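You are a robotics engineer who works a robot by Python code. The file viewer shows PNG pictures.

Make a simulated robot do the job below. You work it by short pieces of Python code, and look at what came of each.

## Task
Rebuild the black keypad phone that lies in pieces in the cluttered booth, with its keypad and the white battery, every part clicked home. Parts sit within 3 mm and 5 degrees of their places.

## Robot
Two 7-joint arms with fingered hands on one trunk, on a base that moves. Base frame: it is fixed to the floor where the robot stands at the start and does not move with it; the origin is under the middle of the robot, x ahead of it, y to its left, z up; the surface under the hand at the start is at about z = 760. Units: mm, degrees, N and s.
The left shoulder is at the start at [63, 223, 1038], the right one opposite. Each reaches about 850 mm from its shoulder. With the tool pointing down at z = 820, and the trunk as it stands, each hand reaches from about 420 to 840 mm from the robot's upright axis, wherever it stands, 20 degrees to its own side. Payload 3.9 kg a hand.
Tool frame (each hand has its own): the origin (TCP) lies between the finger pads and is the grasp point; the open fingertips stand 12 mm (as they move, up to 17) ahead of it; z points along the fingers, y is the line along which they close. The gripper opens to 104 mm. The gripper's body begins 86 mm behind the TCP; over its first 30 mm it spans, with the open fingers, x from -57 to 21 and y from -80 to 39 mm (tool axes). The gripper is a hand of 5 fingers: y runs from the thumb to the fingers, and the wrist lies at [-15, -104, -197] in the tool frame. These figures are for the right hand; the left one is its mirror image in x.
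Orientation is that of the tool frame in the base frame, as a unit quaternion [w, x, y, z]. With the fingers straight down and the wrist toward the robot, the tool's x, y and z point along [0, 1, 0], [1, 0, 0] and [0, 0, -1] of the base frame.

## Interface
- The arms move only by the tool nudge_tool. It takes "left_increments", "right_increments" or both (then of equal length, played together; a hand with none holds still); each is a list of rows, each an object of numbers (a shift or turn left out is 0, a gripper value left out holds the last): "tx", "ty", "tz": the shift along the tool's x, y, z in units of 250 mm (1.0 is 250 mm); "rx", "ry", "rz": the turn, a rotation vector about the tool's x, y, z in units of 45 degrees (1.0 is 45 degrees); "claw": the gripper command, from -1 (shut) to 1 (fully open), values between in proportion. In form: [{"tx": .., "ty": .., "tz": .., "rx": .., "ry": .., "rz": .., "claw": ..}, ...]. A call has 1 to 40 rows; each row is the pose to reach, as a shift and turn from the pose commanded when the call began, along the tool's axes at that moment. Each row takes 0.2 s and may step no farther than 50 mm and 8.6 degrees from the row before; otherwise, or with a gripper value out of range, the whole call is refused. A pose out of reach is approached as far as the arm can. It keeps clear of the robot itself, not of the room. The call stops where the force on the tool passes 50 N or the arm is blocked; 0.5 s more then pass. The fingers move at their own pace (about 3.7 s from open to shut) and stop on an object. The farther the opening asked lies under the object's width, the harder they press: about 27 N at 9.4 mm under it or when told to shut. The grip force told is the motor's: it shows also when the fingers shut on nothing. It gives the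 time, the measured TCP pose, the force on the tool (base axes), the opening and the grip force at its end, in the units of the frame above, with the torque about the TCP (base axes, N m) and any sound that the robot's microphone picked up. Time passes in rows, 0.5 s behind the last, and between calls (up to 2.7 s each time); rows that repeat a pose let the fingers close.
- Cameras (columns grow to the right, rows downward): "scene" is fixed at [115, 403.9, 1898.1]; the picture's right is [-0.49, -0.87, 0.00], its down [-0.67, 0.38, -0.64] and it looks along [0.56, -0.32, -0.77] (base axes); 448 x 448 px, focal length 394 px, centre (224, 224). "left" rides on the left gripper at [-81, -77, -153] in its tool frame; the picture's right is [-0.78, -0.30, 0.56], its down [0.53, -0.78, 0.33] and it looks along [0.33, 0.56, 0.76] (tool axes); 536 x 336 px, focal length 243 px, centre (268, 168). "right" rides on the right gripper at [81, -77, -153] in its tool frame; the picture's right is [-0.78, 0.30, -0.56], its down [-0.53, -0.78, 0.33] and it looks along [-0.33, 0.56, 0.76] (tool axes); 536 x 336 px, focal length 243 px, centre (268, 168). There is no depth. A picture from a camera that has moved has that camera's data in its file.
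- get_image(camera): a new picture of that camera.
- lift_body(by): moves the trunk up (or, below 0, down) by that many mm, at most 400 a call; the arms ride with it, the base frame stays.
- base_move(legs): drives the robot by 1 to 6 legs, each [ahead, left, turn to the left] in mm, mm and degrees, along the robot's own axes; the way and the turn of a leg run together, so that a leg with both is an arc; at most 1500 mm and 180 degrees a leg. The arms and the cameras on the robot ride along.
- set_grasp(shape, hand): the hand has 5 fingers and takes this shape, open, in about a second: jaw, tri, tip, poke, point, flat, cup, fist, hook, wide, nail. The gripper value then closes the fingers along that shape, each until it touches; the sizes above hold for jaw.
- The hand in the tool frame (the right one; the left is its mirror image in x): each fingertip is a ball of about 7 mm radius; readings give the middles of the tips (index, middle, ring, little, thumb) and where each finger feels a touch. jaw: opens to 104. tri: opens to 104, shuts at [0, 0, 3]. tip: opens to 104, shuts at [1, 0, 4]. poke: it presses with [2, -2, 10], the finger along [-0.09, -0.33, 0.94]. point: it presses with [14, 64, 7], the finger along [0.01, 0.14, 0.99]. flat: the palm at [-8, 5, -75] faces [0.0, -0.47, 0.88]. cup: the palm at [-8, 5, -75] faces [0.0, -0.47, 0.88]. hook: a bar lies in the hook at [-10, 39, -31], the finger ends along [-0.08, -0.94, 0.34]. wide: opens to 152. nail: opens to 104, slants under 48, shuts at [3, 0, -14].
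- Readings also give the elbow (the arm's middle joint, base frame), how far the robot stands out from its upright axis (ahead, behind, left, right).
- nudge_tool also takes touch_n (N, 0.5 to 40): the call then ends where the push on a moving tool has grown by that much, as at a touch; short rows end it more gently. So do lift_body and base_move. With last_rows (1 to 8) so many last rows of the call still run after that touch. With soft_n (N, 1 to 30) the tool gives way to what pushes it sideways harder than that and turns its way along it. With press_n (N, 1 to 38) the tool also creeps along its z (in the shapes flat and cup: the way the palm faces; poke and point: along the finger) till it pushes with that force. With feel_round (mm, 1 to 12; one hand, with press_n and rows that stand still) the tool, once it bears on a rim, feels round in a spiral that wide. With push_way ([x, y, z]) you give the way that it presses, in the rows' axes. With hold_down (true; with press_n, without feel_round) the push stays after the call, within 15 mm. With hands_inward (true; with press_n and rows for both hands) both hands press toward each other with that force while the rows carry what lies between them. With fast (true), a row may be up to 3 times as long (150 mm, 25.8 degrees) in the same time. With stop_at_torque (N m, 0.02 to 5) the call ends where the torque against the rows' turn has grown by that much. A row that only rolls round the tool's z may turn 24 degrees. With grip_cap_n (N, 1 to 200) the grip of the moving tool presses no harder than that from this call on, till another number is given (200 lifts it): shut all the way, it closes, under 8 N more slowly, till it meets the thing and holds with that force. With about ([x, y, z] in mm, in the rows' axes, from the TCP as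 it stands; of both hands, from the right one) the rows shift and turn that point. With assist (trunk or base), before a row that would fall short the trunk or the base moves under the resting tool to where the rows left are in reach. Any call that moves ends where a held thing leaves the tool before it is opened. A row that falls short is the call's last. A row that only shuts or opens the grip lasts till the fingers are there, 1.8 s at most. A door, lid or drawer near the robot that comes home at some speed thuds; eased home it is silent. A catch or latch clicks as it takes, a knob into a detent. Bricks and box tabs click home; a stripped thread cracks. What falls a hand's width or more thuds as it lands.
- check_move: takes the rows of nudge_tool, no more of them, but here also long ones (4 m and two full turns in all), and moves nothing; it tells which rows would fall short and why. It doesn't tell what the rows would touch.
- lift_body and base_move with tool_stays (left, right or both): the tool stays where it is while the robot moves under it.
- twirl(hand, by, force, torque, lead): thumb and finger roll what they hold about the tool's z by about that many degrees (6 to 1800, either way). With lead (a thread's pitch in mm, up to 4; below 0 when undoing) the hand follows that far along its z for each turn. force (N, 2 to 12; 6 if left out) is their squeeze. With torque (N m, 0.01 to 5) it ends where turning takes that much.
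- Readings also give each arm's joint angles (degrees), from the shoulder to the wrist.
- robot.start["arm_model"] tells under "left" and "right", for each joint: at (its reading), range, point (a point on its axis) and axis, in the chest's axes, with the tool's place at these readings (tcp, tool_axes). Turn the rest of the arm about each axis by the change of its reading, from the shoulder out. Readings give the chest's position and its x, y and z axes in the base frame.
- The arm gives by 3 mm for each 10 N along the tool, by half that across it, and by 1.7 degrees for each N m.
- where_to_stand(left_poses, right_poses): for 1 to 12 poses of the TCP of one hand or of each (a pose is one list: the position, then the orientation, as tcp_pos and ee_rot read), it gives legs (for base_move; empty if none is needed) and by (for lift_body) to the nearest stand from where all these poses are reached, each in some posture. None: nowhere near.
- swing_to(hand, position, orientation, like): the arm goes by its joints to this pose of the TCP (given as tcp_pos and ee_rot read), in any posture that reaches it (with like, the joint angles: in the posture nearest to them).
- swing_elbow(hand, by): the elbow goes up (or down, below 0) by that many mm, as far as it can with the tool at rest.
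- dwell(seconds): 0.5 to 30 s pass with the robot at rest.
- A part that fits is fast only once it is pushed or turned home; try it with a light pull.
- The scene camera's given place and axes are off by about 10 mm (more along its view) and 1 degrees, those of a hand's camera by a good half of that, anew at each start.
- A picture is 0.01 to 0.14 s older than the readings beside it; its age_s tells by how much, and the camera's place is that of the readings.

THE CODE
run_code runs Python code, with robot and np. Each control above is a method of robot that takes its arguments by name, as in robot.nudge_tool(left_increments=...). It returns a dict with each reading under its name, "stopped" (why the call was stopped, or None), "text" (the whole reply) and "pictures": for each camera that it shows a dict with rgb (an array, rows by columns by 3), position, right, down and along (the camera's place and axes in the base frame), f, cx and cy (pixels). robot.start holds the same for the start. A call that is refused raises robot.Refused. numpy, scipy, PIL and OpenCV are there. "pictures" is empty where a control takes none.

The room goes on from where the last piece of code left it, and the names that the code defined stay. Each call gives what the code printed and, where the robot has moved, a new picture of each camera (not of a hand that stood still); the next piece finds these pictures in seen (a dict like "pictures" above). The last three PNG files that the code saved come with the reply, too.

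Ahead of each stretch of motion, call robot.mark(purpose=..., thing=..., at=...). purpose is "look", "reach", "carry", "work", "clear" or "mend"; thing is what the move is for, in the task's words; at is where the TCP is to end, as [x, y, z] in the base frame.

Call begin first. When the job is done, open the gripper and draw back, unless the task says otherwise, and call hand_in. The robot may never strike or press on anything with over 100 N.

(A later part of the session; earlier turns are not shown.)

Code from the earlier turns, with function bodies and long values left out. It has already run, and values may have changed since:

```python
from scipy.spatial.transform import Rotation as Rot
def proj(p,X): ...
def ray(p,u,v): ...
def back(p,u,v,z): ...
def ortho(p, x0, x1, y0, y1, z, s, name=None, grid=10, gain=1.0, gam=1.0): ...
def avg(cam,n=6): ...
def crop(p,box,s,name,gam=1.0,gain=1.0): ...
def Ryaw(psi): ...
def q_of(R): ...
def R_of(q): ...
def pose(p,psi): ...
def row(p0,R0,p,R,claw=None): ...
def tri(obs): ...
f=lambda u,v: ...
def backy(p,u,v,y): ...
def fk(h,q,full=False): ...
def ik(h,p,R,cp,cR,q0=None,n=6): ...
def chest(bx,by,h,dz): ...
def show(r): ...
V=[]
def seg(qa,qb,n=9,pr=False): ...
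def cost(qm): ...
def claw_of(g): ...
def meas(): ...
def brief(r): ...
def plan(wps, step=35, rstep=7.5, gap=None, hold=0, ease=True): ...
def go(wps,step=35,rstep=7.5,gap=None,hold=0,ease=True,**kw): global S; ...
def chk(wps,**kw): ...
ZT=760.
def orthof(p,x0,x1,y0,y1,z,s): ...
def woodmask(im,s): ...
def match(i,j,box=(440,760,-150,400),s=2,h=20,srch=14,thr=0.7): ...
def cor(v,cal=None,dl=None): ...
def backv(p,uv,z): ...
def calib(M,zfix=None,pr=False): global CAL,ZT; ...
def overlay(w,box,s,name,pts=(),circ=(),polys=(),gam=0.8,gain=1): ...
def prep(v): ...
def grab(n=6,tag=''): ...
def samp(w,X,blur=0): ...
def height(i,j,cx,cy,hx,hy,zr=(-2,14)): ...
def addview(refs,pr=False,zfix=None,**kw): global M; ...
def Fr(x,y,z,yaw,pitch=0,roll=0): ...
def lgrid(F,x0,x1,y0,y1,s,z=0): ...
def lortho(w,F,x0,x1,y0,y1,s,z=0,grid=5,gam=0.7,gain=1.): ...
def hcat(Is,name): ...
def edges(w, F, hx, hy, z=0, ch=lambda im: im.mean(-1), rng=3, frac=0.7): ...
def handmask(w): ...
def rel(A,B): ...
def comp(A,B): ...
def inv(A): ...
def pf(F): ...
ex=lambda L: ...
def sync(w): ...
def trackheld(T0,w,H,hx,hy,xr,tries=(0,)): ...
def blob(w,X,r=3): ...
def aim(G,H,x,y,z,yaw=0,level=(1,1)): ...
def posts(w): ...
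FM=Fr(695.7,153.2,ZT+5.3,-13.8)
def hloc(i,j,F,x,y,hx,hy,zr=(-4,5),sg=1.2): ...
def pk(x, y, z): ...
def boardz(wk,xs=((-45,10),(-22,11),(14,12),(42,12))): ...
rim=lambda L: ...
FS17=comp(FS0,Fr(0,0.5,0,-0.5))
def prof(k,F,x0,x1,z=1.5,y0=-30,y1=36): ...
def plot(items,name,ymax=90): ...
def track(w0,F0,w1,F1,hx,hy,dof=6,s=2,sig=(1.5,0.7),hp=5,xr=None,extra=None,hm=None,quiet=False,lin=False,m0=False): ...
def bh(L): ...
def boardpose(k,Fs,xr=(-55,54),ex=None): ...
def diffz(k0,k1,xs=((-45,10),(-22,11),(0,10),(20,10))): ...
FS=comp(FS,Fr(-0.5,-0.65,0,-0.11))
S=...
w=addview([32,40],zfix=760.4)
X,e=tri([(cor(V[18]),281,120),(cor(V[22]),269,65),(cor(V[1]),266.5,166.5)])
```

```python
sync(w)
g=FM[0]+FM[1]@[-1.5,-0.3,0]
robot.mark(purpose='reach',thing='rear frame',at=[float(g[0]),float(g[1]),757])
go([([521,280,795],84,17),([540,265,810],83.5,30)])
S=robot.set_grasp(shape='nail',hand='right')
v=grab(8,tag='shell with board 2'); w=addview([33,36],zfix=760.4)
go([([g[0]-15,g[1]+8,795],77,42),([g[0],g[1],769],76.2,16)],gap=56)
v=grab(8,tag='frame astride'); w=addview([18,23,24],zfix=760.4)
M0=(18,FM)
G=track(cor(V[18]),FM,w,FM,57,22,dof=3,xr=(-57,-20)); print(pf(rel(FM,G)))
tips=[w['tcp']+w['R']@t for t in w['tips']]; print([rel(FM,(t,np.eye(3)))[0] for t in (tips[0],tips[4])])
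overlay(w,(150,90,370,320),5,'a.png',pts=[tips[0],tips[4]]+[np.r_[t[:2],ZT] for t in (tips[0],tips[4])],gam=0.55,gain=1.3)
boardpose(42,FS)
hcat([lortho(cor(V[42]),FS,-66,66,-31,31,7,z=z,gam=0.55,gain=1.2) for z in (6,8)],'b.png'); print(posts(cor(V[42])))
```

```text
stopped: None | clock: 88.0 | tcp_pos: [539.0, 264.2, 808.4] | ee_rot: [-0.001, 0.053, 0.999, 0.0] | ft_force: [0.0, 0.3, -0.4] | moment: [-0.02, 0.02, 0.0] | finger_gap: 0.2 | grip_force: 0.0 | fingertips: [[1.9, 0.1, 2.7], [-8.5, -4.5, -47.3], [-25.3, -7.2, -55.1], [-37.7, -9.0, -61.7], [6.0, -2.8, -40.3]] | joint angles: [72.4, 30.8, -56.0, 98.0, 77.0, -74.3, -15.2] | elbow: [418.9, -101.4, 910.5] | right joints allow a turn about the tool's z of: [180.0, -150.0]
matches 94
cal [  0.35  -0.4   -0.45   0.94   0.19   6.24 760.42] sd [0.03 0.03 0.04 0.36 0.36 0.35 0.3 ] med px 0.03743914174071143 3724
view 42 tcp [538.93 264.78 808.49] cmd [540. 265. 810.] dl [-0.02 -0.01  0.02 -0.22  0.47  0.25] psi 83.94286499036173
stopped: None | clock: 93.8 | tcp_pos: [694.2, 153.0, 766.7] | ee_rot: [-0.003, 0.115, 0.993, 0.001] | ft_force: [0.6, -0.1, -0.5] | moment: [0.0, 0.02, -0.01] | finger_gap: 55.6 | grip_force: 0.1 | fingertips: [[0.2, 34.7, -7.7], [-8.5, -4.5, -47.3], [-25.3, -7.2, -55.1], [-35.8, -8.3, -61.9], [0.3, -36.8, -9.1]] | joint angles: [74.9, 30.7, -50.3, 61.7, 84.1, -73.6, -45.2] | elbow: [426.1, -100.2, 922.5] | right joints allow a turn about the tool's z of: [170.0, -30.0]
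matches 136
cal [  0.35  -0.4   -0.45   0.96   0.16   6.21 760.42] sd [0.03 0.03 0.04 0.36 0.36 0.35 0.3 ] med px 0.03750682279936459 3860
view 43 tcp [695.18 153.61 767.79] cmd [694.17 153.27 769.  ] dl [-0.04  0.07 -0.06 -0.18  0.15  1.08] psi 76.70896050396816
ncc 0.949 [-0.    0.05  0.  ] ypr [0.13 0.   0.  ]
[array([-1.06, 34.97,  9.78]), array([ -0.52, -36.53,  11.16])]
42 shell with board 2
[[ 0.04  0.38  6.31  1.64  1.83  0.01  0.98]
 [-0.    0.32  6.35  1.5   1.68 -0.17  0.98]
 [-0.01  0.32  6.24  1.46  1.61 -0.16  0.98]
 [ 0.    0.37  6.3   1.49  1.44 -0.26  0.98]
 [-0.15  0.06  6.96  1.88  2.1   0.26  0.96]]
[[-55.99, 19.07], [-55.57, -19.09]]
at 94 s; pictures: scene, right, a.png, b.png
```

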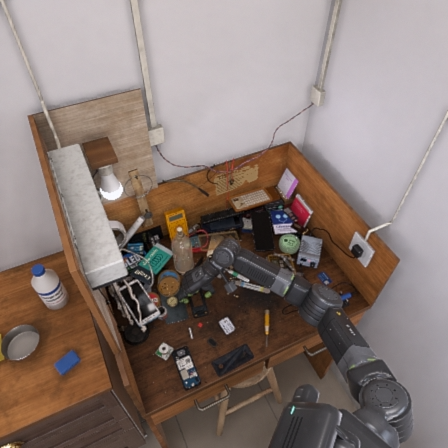

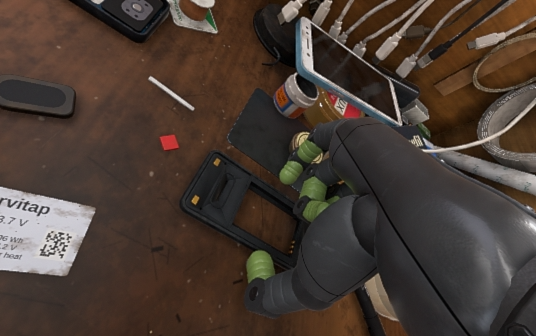

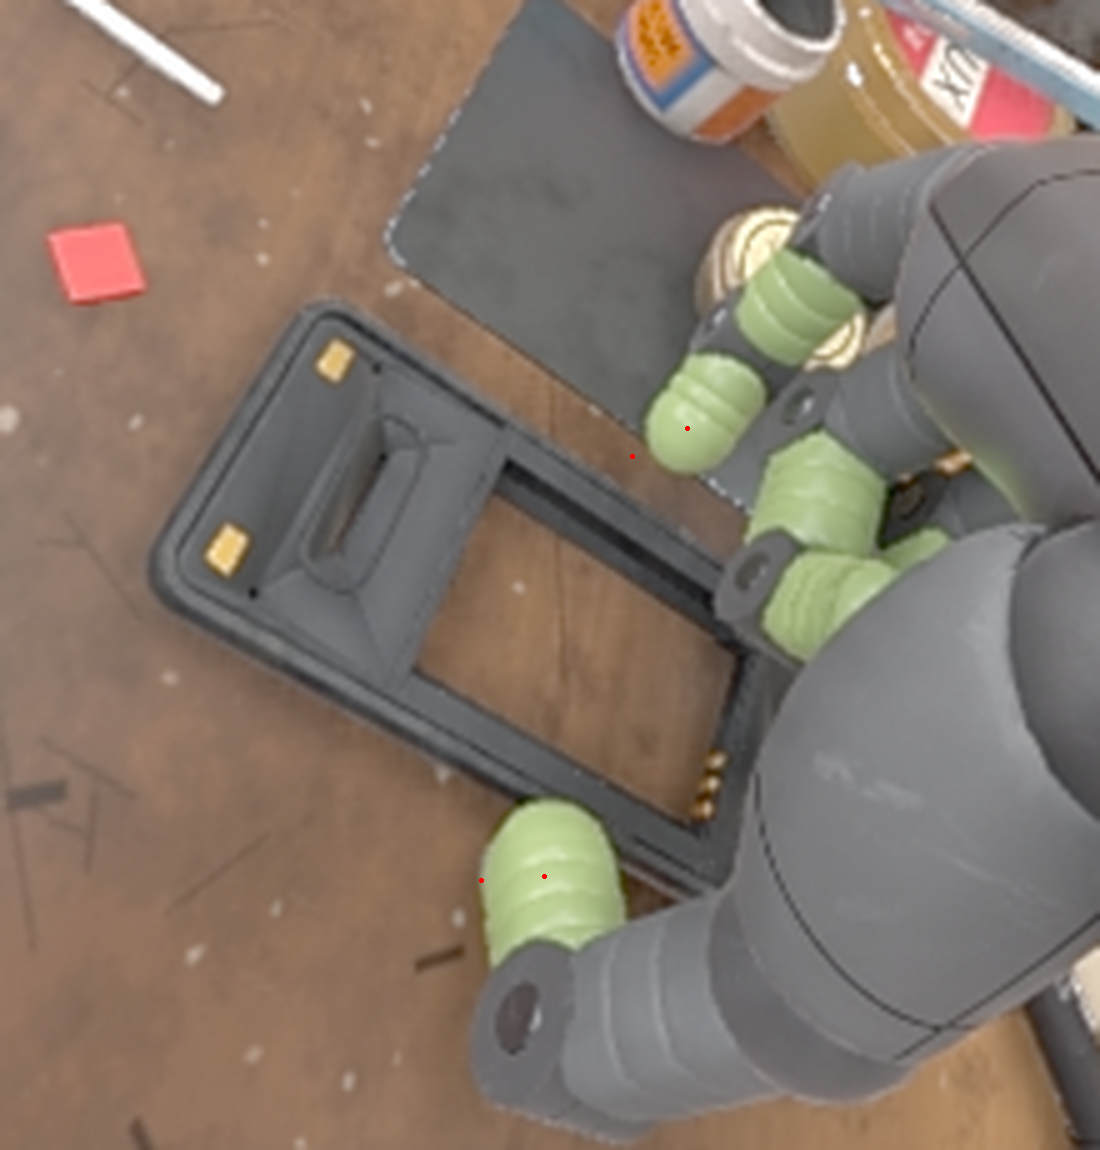

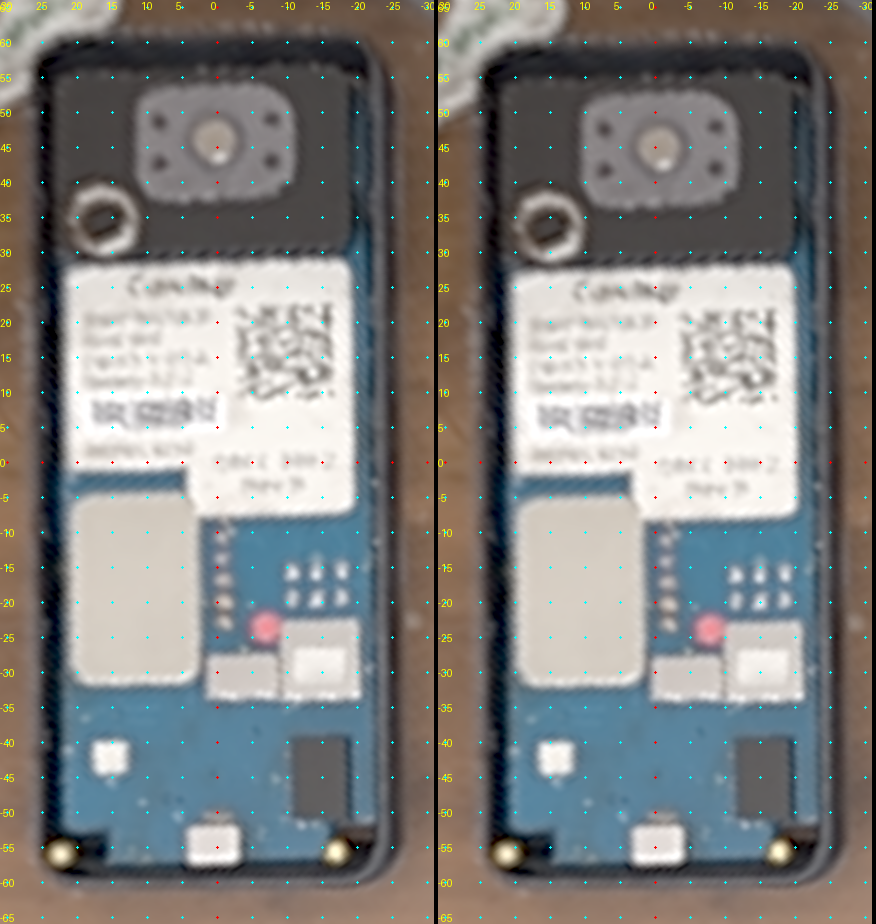

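```python
M0=(43,G); sync(w)
t=w['tcp']+FM[1]@[-0.4,0.5,0]; t[2]=757.5
go([(t,76.3,3.5)],gap=52,hold=4,press_n=3,ease=False)
S=robot.nudge_tool(right_increments=[{'claw':-1.0}]*3,press_n=3,grip_cap_n=10); brief(S)
v=grab(8,tag='frame shut'); w=addview([24,43],zfix=760.4); sync(w)
G=track(cor(V[43]),M0[1],w,FM,57,22,xr=(-59,-20)); print(pf(rel(FM,G)))
H=rel((w['tcp'],w['R']),G); print(H[0])
```

```text
stopped: None | clock: 95.8 | tcp_pos: [694.6, 153.9, 757.9] | ee_rot: [0.002, 0.121, 0.993, 0.002] | ft_force: [0.5, -0.6, 1.4] | mean force: [0.41, -0.96, 4.0] | moment: [0.06, -0.02, 0.0] | finger_gap: 52.9 | grip_force: 2.4 | fingertips: [[-0.3, 30.9, -9.6], [-8.3, -3.1, -55.3], [-25.0, -6.6, -63.3], [-35.8, -6.0, -68.2], [0.7, -32.4, -12.2]] | touch: [[0.1, 26.1, -9.1], -, -, -, [0.6, -25.2, -8.9]] | joint angles: [73.5, 30.9, -50.2, 62.4, 83.3, -72.0, -45.1] | elbow: [420.0, -102.5, 916.6] | right joints allow a turn about the tool's z of: [170.0, -30.0]
stopped: None | clock: 97.0 | tcp_pos: [695.9, 154.0, 756.2] | ee_rot: [0.002, 0.121, 0.993, 0.002] | ft_force: [0.0, 1.0, 1.5] | mean force: [-0.06, -0.07, 2.1] | moment: [-0.01, 0.02, 0.0] | finger_gap: 51.2 | grip_force: 5.4 | fingertips: [[1.6, 31.0, -11.2], [-9.4, -4.7, -54.8], [-25.3, -5.8, -62.7], [-36.7, -6.6, -67.9], [0.2, -30.6, -12.7]] | touch: [[0.5, 25.9, -9.6], -, -, -, [0.2, -25.2, -9.5]] | joint angles: [73.5, 30.8, -50.2, 62.2, 83.3, -71.9, -45.3] | elbow: [421.9, -98.7, 915.2] | right joints allow a turn about the tool's z of: [170.0, -30.0]
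matches 121
cal [  0.35  -0.4   -0.45   0.96   0.2    6.16 760.42] sd [0.03 0.03 0.04 0.35 0.36 0.34 0.3 ] med px 0.03755296127316626 3981
view 44 tcp [695.14 154.05 757.05] cmd [694.91 154.19 757.9 ] dl [ 0.03 -0.02  0.03 -1.21 -0.05  0.02] psi 76.20975751435492
ncc 0.98 [-1.24  0.93  0.43] ypr [ 0.54  0.43 -0.33]
[ 0.44  0.28 -9.1 ]
at 97 s; pictures: scene, right
```

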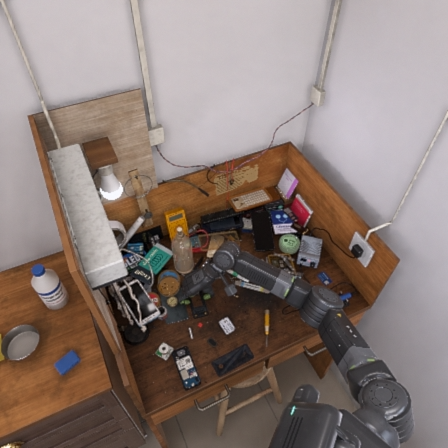

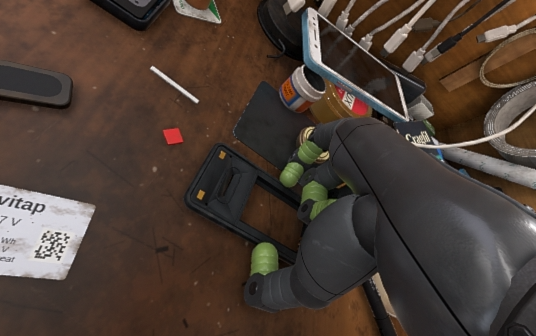

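```python
print(pf(FS))
T_=comp(comp(FS,Fr(0,0,30,0)),inv(H)); print(T_[0]); psi=90+Rot.from_matrix(FS[1]).as_euler('ZYX',degrees=True)[0]
robot.mark(purpose='carry',thing='rear frame',at=[float(T_[0][0]),float(T_[0][1]),765])
go([([695,154,780],76.2,8),([675,163,794],77,20),([T_[0][0]+12,T_[0][1]-10,794],psi-0.5,30),(T_[0],psi-0.4,12)])
v=grab(8,tag='frame over shell'); w=addview([27,36,42],zfix=760.4)
G,H=trackheld(M0,w,H,57,23,(-59,-22),(0,-4,4))
print(H[0])
crop(w,(150,90,350,320),5,'a.png',0.5,1.4)
hcat([lortho(w,G,-66,40,-31,31,8,gam=0.5,gain=1.6),lortho(cor(V[43]),M0[1],-66,40,-31,31,8,gam=0.5,gain=1.6)],'b.png')
```

```text
[516.93 281.51 760.42] ypr [-7.41  0.    0.  ]
[517.45 281.24 781.33]
stopped: None | clock: 100.0 | tcp_pos: [519.7, 280.8, 780.2] | ee_rot: [0.001, 0.07, 0.998, -0.001] | ft_force: [1.5, -0.3, 0.7] | moment: [0.0, 0.03, -0.01] | finger_gap: 50.6 | grip_force: 10.5 | fingertips: [[1.3, 28.9, -12.7], [-9.2, -1.8, -59.1], [-25.8, -4.3, -64.7], [-37.1, -5.2, -71.0], [1.5, -30.3, -13.2]] | touch: [[-4.0, 26.2, -6.3], -, -, -, [-2.8, -24.5, -4.8]] | joint angles: [68.4, 29.1, -57.2, 101.0, 70.5, -72.6, -9.9] | elbow: [414.4, -95.6, 889.9] | right joints allow a turn about the tool's z of: [170.0, -160.0]
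matches 99
cal [  0.35  -0.4   -0.45   0.97   0.19   6.15 760.42] sd [0.03 0.03 0.04 0.35 0.36 0.34 0.3 ] med px 0.037050469435336714 4080
view 45 tcp [518.99 280.88 780.72] cmd [517.45 281.24 781.33] dl [-0.09  0.06 -0.05 -0.16 -0.11  0.5 ] psi 81.91876960536509
ncc 0.45 in shell [-8.29 -6.31 28.65] ypr [ 6.31 25.12 15.39]
ncc 0.868 in shell [ 2.32  2.1  21.45] ypr [ -0.25 -10.82   4.61]
ncc 0.21 in shell [ 2.45  4.79 12.68] ypr [-5.71  7.39  5.34]
[10.34 -6.12 -8.32]
at 100 s; pictures: scene, right, a.png, b.png
```

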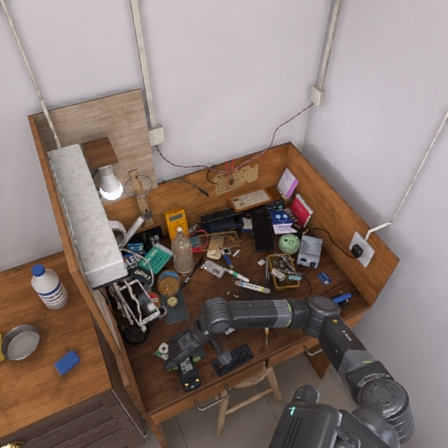

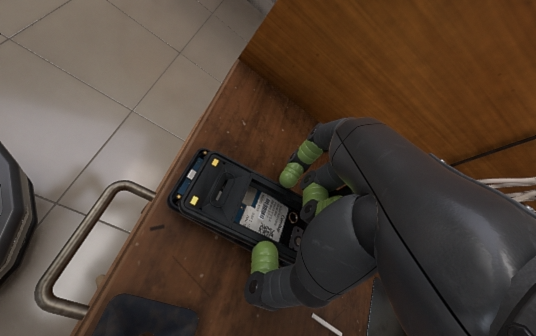

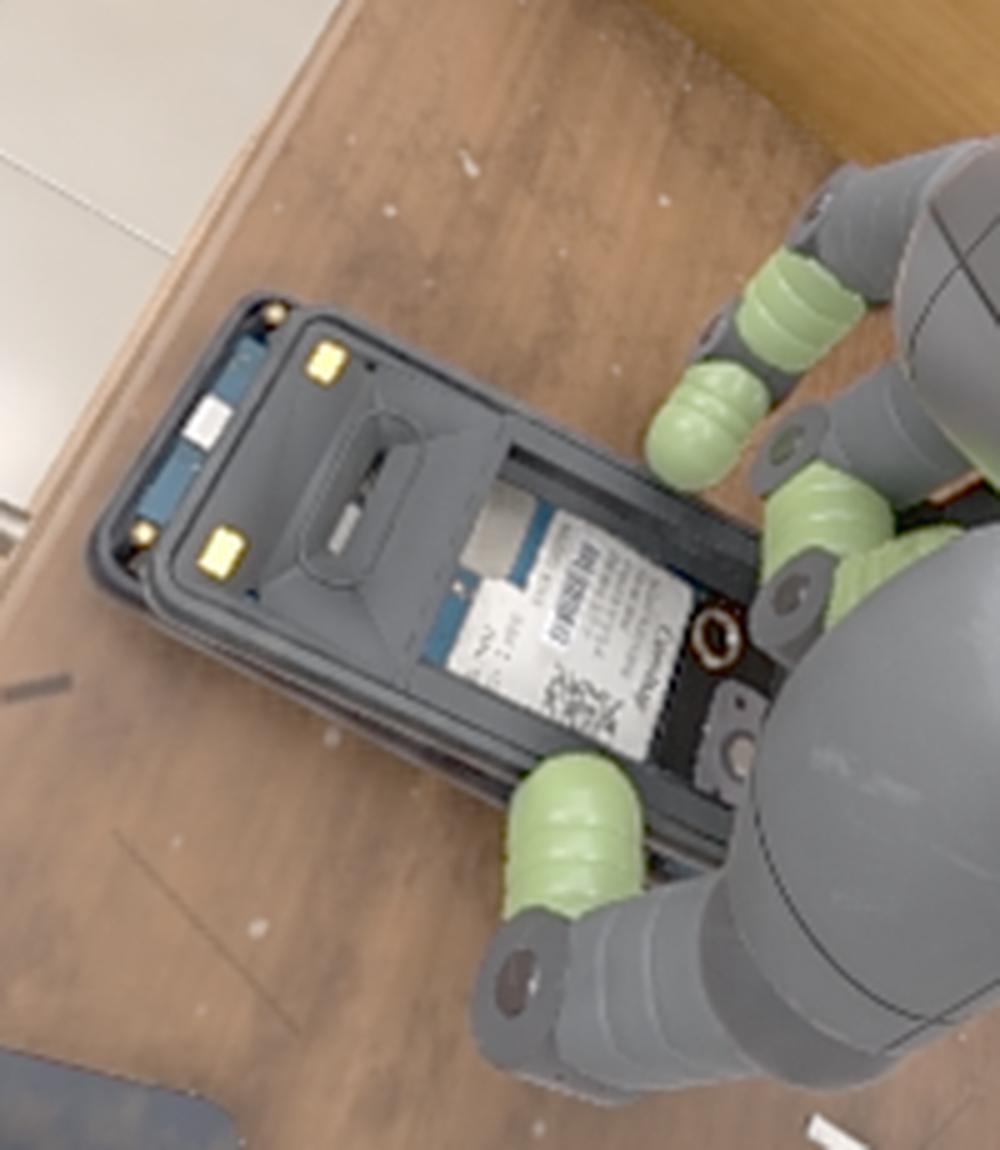

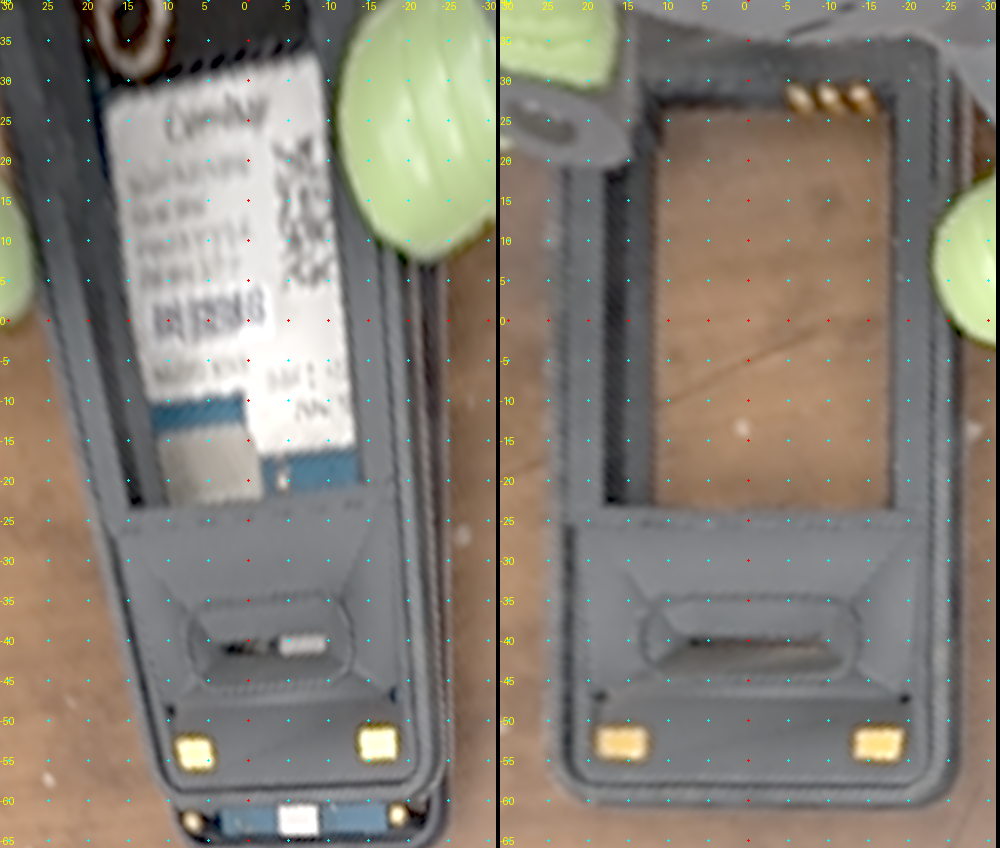

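```python
def mex(L):
    x,y=L[...,0],L[...,1]
    return ~((x>-25.5)&(y<15)&(y>-20.3))&~((np.abs(x+40.5)<3.2)&(np.abs(y+1)<12))&(np.hypot(np.maximum(-x-54,0),np.maximum(np.abs(y)-18.5,0))<5.8)
def trackF(w,F,ref=None,**kw):
    ref=ref or M0
    return track(cor(V[ref[0]]),ref[1],w,F,57,24,xr=(-59.5,12),extra=mex,m0=True,sig=(1.5,0.8,0.5),hp=3,**kw)
for F in (Fr(1,1,25,-0.6,-9,0),Fr(2.3,2.1,21.4,-0.25,-10.8,4.6),Fr(0,0,27,-0.6,-11,0)):
    for ref in (M0,(18,FM)):
        G=trackF(w,comp(FS,F),ref); print(pf(rel(FS,G)),rel((w['tcp'],w['R']),G)[0])
hcat([lortho(w,G,-66,40,-31,31,8,gam=0.5,gain=1.6),lortho(cor(V[43]),M0[1],-66,40,-31,31,8,gam=0.5,gain=1.6)],'b.png'); print(posts(w))
```

```text
ncc 0.914 [ 1.45  0.46 25.62] ypr [  0.22 -10.36  -0.1 ] [ 0.69  0.78 -5.32]
ncc 0.868 [ 1.58  0.53 25.35] ypr [ -0.15 -11.45   1.11] [ 0.56  0.86 -5.06]
ncc 0.914 [ 1.45  0.45 25.63] ypr [  0.22 -10.36  -0.12] [ 0.69  0.77 -5.34]
ncc 0.868 [ 1.58  0.52 25.38] ypr [ -0.15 -11.47   1.1 ] [ 0.56  0.85 -5.08]
ncc 0.914 [ 1.49  0.57 25.36] ypr [  0.21 -10.4    0.12] [ 0.64  0.89 -5.07]
ncc 0.868 [ 1.58  0.54 25.35] ypr [ -0.14 -11.44   1.09] [ 0.55  0.86 -5.05]
[[-58.8, 21.35], [-56.25, -19.25]]
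at 100 s; pictures: b.png
```

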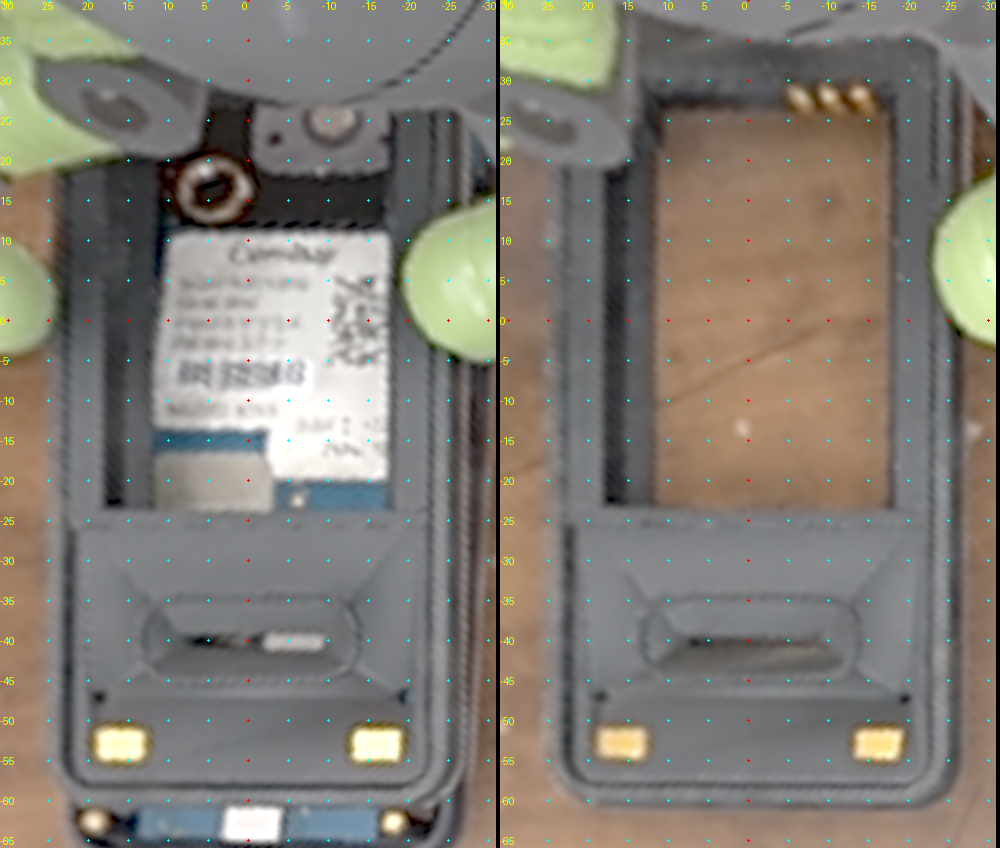

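```python
G=trackF(w,G); H=rel((w['tcp'],w['R']),G); sync(w)
Rt=Rot.from_rotvec(FS[1][:,1]*np.radians(11)).as_matrix()@w['R']
t=w['tcp']+FS[1]@[0.5,0,9]
chk([(t,Rt)])
robot.mark(purpose='mend',thing='rear frame',at=t.tolist())
go([(t,Rt,3)],rstep=3)
v=grab(8,tag='frame levelled'); w=addview([27,42,45],zfix=760.4)
for dp in (0,-4,-8):
    G=trackF(w,comp(comp((w['tcp'],w['R']),H),Fr(0,0,0,0,dp))); print(pf(rel(FS,G)),rel((w['tcp'],w['R']),G)[0])
crop(w,(150,90,350,320),5,'a.png',0.5,1.4)
hcat([lortho(cor(V[k]),FS,-72,50,-34,34,7,z=8,gam=0.5,gain=1.6) for k in (45,46)],'b.png')
```

```text
ncc 0.913 every row is in reach
right fingertips at the last pose, as now bent (base frame): [[523.0, 311.0, 801.0], [538.0, 278.0, 845.0], [555.0, 273.0, 848.0], [567.0, 270.0, 852.0], [515.0, 252.0, 802.0]]
stopped: None | clock: 101.5 | tcp_pos: [517.3, 281.7, 789.6] | ee_rot: [-0.095, 0.069, 0.993, 0.006] | ft_force: [0.2, 0.3, 0.4] | moment: [0.03, 0.0, -0.03] | finger_gap: 50.6 | grip_force: 10.2 | fingertips: [[1.3, 28.9, -12.7], [-9.2, -1.8, -59.1], [-25.8, -4.3, -64.7], [-37.1, -5.2, -71.0], [1.5, -30.3, -13.2]] | touch: [[-3.1, 25.3, -6.1], -, -, -, [-3.2, -25.3, -5.0]] | joint angles: [69.1, 27.2, -54.2, 93.2, 81.1, -75.9, -12.5] | elbow: [414.2, -83.3, 890.1] | right joints allow a turn about the tool's z of: [200.0, -130.0]
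matches 76
cal [  0.35  -0.4   -0.45   0.98   0.2    6.15 760.42] sd [0.03 0.03 0.04 0.35 0.36 0.34 0.3 ] med px 0.036903629359510026 4156
view 46 tcp [517.72 282.13 789.33] cmd [519.49 280.81 789.72] dl [ 0.06  0.03 -0.05 -0.13 -0.38 -0.31] psi 81.96570626059341
ncc 0.935 [ 0.98  1.34 34.39] ypr [ 0.02 -3.01  0.22] [ 0.78  0.62 -5.43]
ncc 0.935 [ 0.98  1.38 34.3 ] ypr [ 0.01 -3.03  0.3 ] [ 0.77  0.65 -5.35]
ncc 0.935 [ 0.98  1.36 34.35] ypr [ 0.02 -3.    0.22] [ 0.77  0.64 -5.39]
at 101 s; pictures: scene, right, a.png, b.png
```

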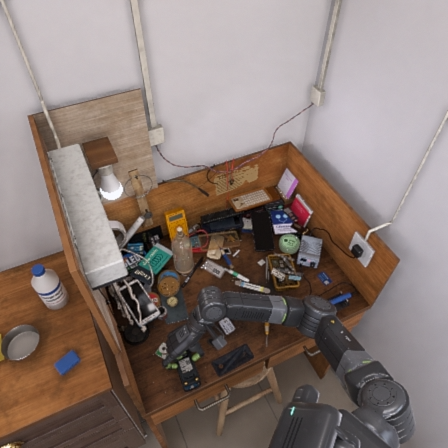

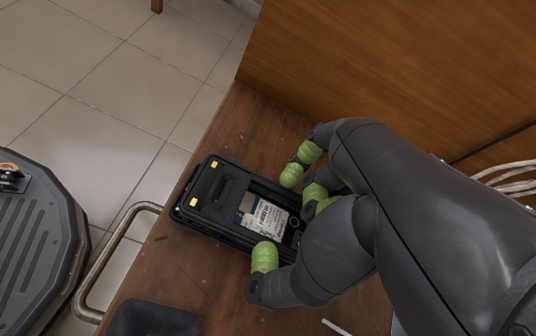

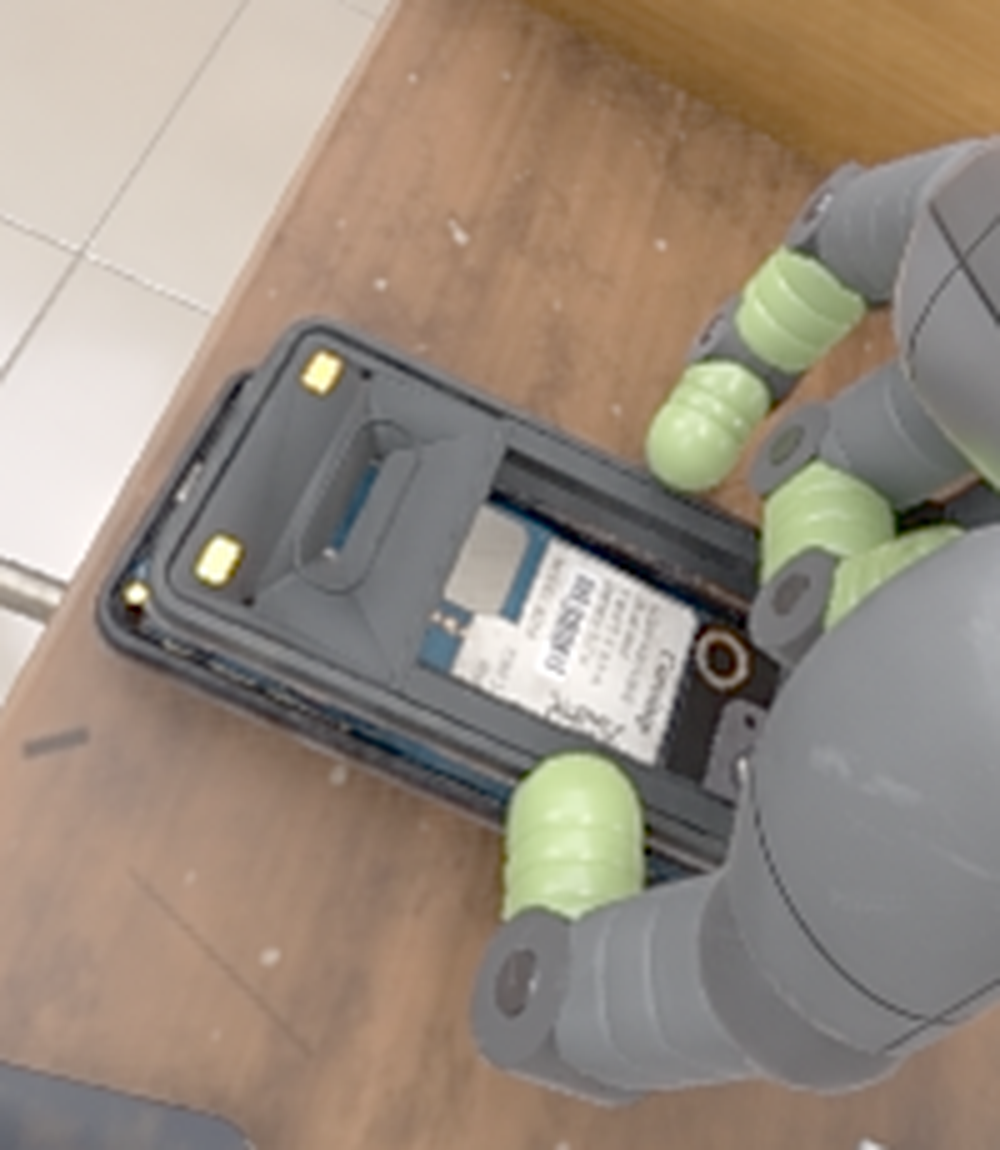

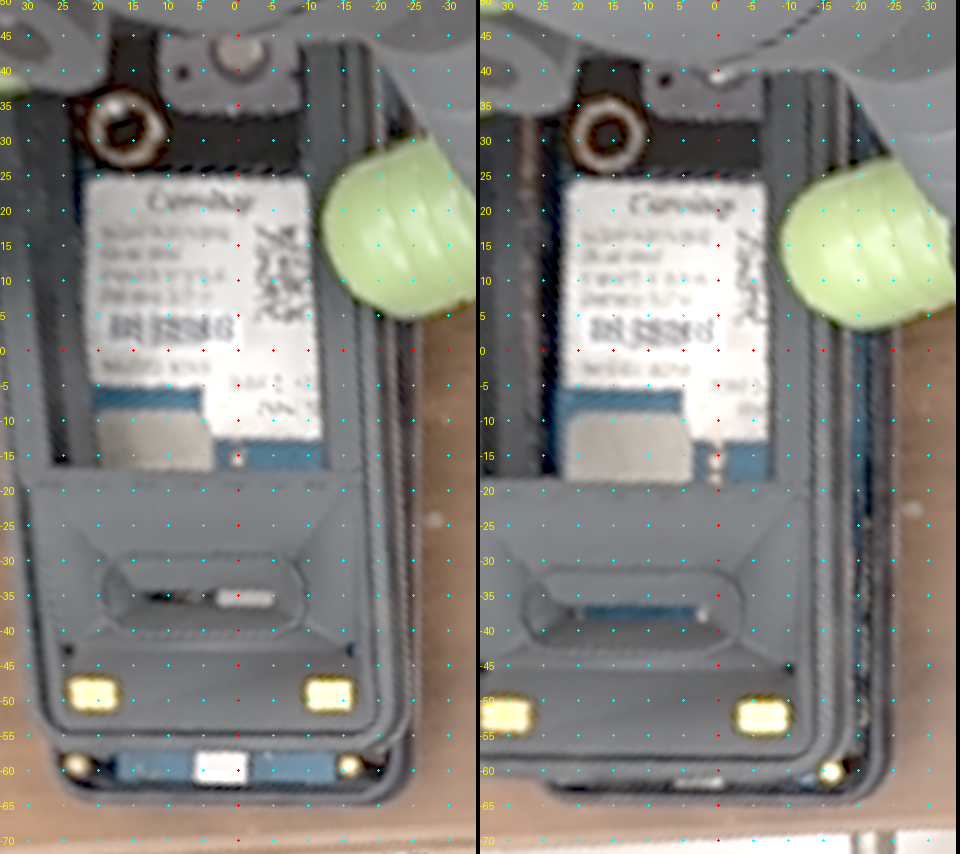

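```python
FS42=FS
FS=comp(FS42,Fr(-4.2,1.5,0,0))
print(posts(cor(V[45])),posts(cor(V[46])))
up=lambda F,z:comp(F,Fr(0,0,z,0))
def rimpk(k,F,x0,x1):
    y,g,c_=prof(k,F,x0,x1,z=8,y0=-26,y1=-22.5); g=g.mean(1); return round(float(y[np.argmax(g)]),2)
for k,F in ((17,FS17),(27,FS17),(42,FS42),(36,comp(FS42,inv(Fr(-0.5,-0.65,0,-0.11)))),(45,FS),(46,FS)):
    print(k,[rimpk(k,F,x,x+10) for x in (-50,-40,-30,-20,-10,20,35)])
Gs=track(cor(V[42]),up(FS42,6.3),w,up(FS,6.3),0,20,dof=3,xr=(-12,41),extra=lambda L:L[...,1]>-6,lin=True); print(pf(rel(FS,Gs)))
Gs=track(cor(V[42]),up(FS42,6.3),cor(V[45]),up(FS,6.3),0,18,dof=3,xr=(-11,41),extra=lambda L:L[...,1]>-8,lin=True); print(pf(rel(FS,Gs)))
plot([('42',prof(42,FS42,-45,-5,z=8)),('46',prof(46,FS,-50,-30,z=8)),('46',prof(46,FS,-20,0,z=8)),('17',prof(17,FS17,-45,-10,z=8)),('42 top',prof(42,FS42,5,45,z=8)),('17 top',prof(17,FS17,5,45,z=8))],'a.png')
```

```text
[[-55.47, 19.31], [-55.6, -18.67]] [[-55.85, 18.31], [-55.83, -18.81]]
17 [-22.56, -22.56, -22.56, -22.56, -24.19, -23.94, -23.94]
27 [-22.56, -22.56, -22.56, -24.31, -24.19, -23.06, -25.44]
42 [-22.56, -22.56, -24.19, -22.56, -24.06, -23.81, -23.69]
36 [-24.44, -24.31, -24.19, -24.19, -24.06, -23.81, -23.69]
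45 [-22.56, -22.56, -22.56, -24.31, -23.81, -25.94, -25.94]
46 [-24.19, -22.56, -24.44, -24.56, -24.31, -24.31, -25.06]
ncc 0.941 [0.1  0.17 6.3 ] ypr [-1.95  0.    0.  ]
ncc 0.896 [0.91 0.33 6.3 ] ypr [-1.84  0.    0.  ]
at 101 s; pictures: a.png
```

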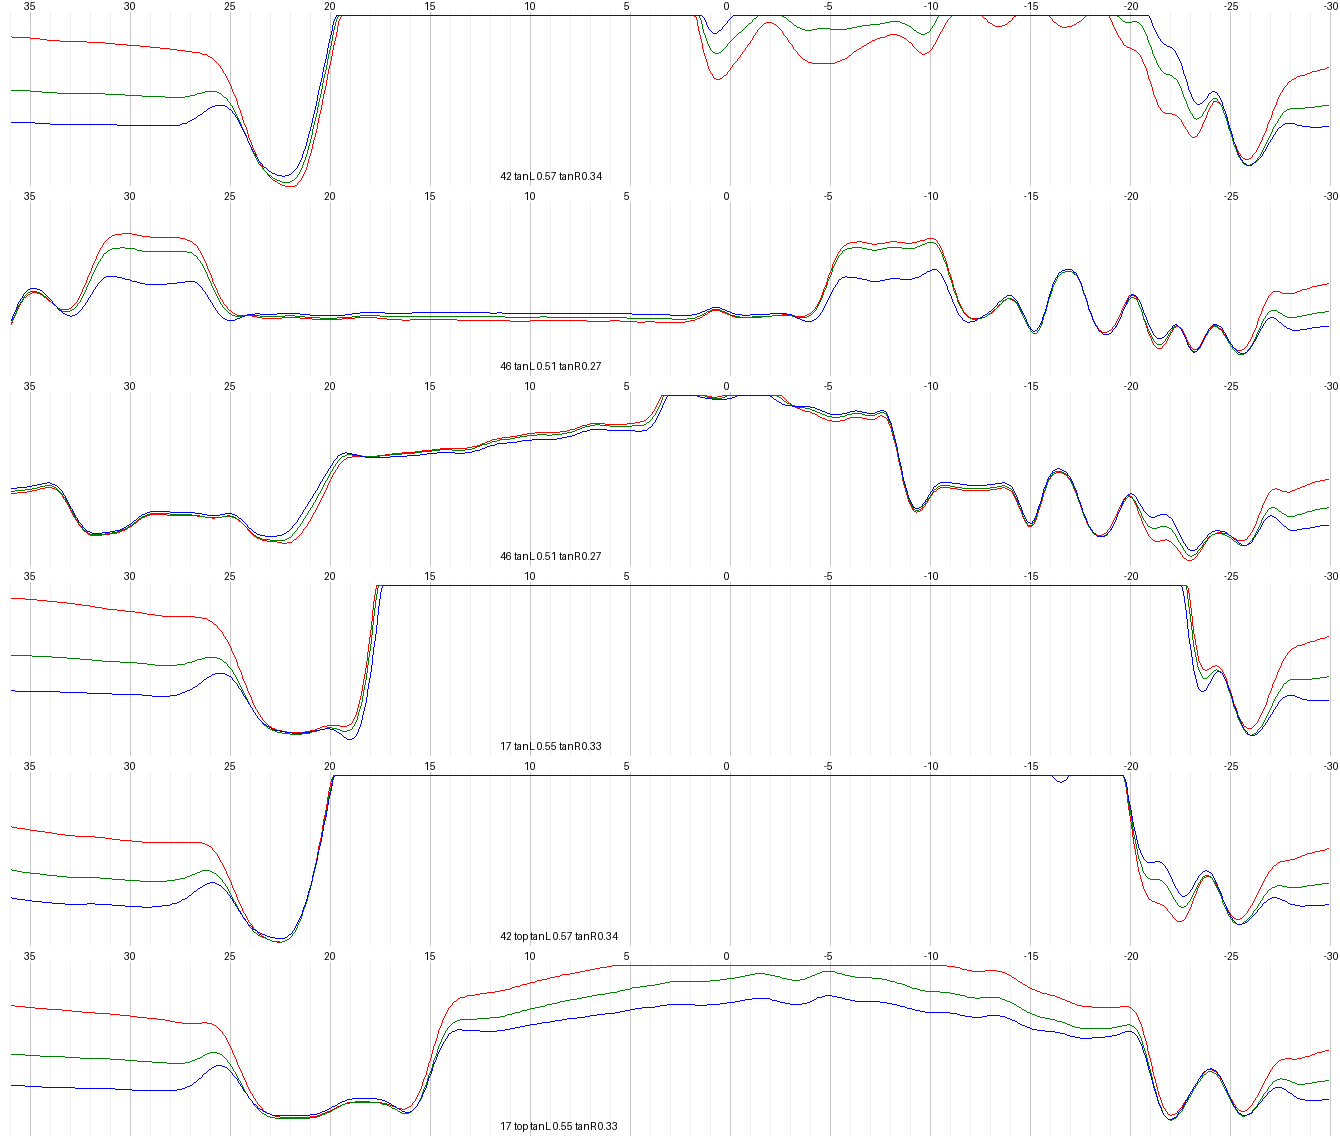

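```python
FS=comp(FS,Fr(0.1,-0.15,0,-0.2))
H=rel((w['tcp'],w['R']),G); sync(w)
T_=aim(G,H,0,0,19.5,0,level=(0.2,1)); print(T_[0])
robot.mark(purpose='carry',thing='rear frame',at=[float(T_[0][0]),float(T_[0][1]),768])
go([(T_[0],T_[1],4)])
v=grab(8,tag='frame near'); w=addview([27,45,46],zfix=760.4)
G=trackF(w,comp((w['tcp'],w['R']),H)); H=rel((w['tcp'],w['R']),G); print(pf(rel(FS,G)),H[0])
crop(w,(160,130,330,300),7,'a.png',0.5,1.5)
```

```text
[512.46 282.81 774.5 ]
stopped: None | clock: 102.7 | tcp_pos: [512.9, 282.6, 773.5] | ee_rot: [-0.118, 0.07, 0.991, 0.003] | ft_force: [-0.4, 0.1, -0.2] | moment: [-0.05, 0.03, 0.0] | finger_gap: 50.6 | grip_force: 9.8 | fingertips: [[1.3, 28.9, -12.7], [-9.2, -1.8, -59.1], [-25.8, -4.3, -64.7], [-37.1, -5.2, -71.0], [1.5, -30.3, -13.2]] | touch: [[-2.1, 26.2, -6.0], -, -, -, [-4.0, -24.8, -4.9]] | joint angles: [67.5, 26.7, -54.5, 91.7, 81.9, -75.5, -13.4] | elbow: [413.8, -82.2, 881.1] | right joints allow a turn about the tool's z of: [200.0, -100.0]
matches 73
cal [  0.35  -0.4   -0.45   0.97   0.21   6.17 760.41] sd [0.03 0.03 0.04 0.35 0.36 0.34 0.3 ] med px 0.036811859136138554 4229
view 47 tcp [512.59 283.03 773.48] cmd [512.46 282.81 774.5 ] dl [ 0.05 -0.02  0.01 -0.14  0.38  0.02] psi 82.01367992695297
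ncc 0.939 [ 0.11  0.24 18.61] ypr [ 0.28 -0.52 -0.27] [ 0.8   0.6  -5.52]
at 103 s; pictures: scene, right, a.png
```

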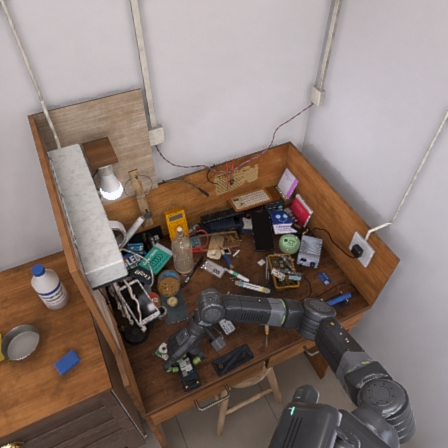

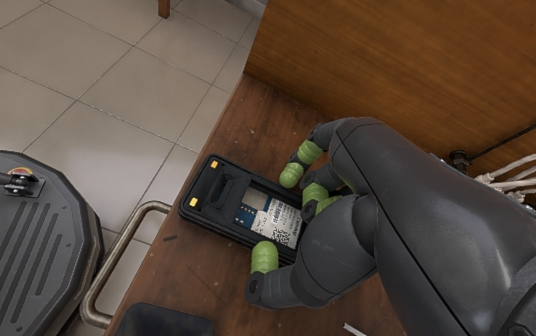

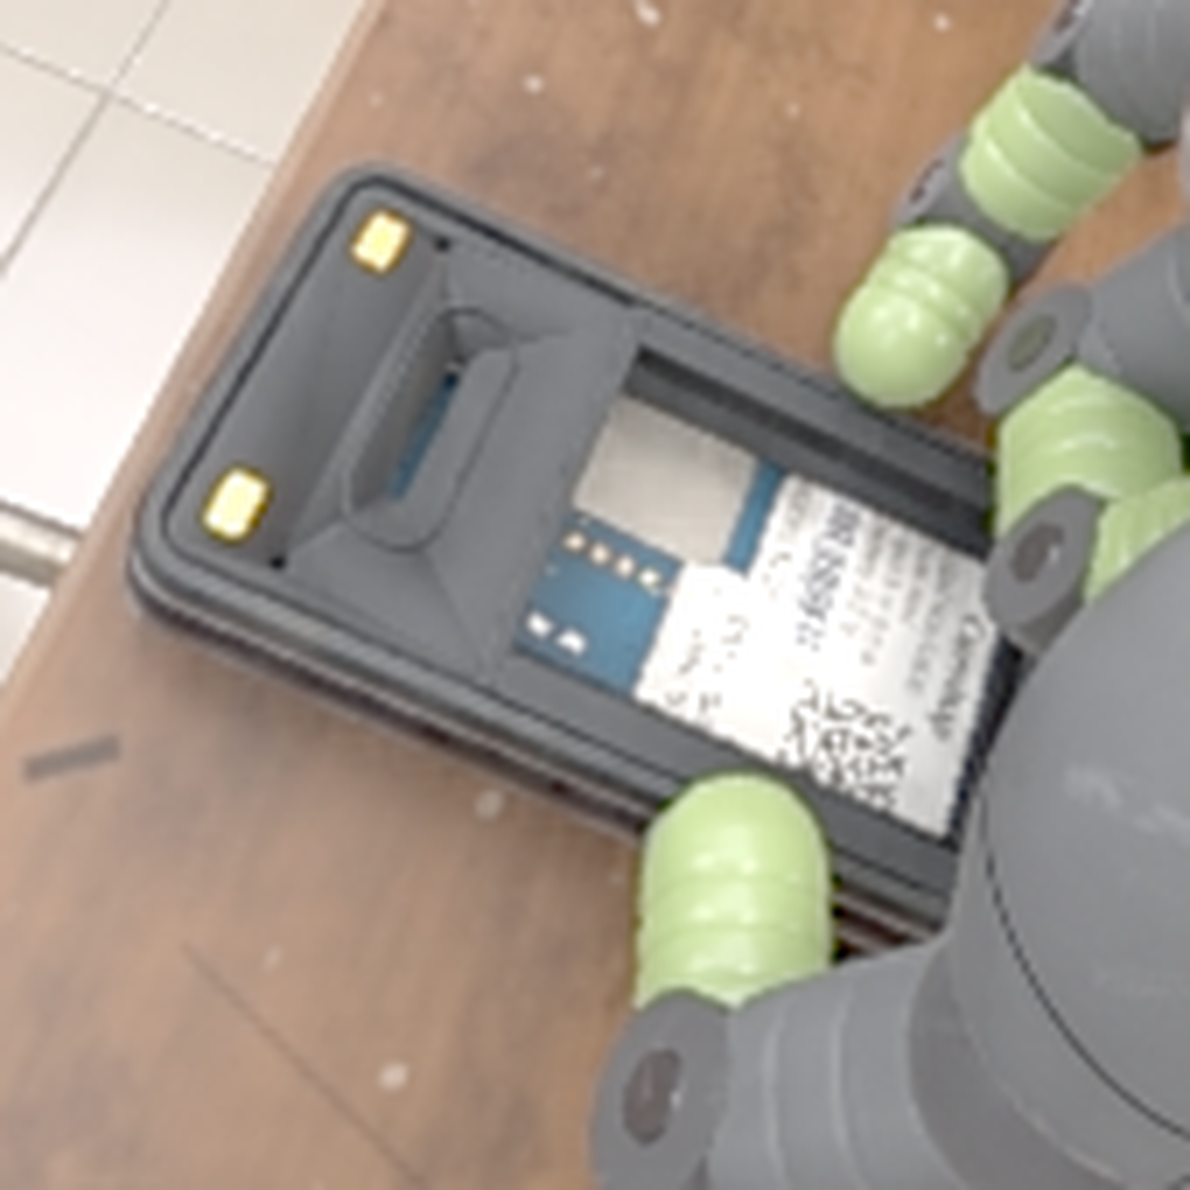

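```python
sync(w)
T_=aim(G,H,0,0,11.5,0.1)
go([(T_[0],T_[1],1.5)],ease=False,touch_n=2)
v=grab(8,tag='frame on'); w=addview([45,46,47],zfix=760.4)
for dp in (0,3):
    G=trackF(w,comp(comp((w['tcp'],w['R']),H),Fr(0,0,0,0,dp))); print(pf(rel(FS,G)),rel((w['tcp'],w['R']),G)[0])
crop(w,(160,130,330,300),7,'a.png',0.5,1.5)
```

```text
stopped: stopped in row 5 (right hand): the force on the tool changed by as much as was asked; the commanded pose now lies on the row's line, as far along as the tool got | clock: 104.3 | tcp_pos: [514.5, 282.0, 769.9] | ee_rot: [-0.117, 0.07, 0.991, 0.003] | ft_force: [-0.2, -1.4, 0.7] | moment: [0.06, 0.01, 0.0] | finger_gap: 50.3 | grip_force: 9.9 | fingertips: [[1.3, 29.9, -11.7], [-9.2, -1.8, -59.1], [-25.8, -4.3, -64.7], [-37.1, -5.2, -71.0], [1.5, -30.3, -13.2]] | touch: [[-3.3, 26.1, -6.0], -, -, -, [-2.4, -25.2, -5.1]] | joint angles: [67.2, 26.8, -54.5, 91.5, 81.8, -75.3, -13.8] | elbow: [411.8, -79.2, 882.9] | right joints allow a turn about the tool's z of: [200.0, -100.0] | stopped in row 5 (right hand): the force on the tool changed by as much as was asked; the commanded pose now lies on the row's line, as far along as the tool got
matches 72
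cal [  0.35  -0.4   -0.45   0.91   0.2    6.19 760.36] sd [0.03 0.03 0.04 0.35 0.36 0.34 0.29] med px 0.0368421714875314 4301
view 48 tcp [513.43 282.08 770.4 ] cmd [512.45 282.81 769.9 ] dl [-0.   -0.01 -0.03 -0.83  0.2   0.58] psi 81.99476933573904
ncc 0.949 [ 1.   -0.06 15.5 ] ypr [-0.39  0.25 -0.88] [ 0.87  1.11 -5.48]
ncc 0.949 [ 0.99  0.   15.35] ypr [-0.39  0.26 -0.76] [ 0.85  1.18 -5.34]
at 104 s; pictures: scene, right, a.png
```

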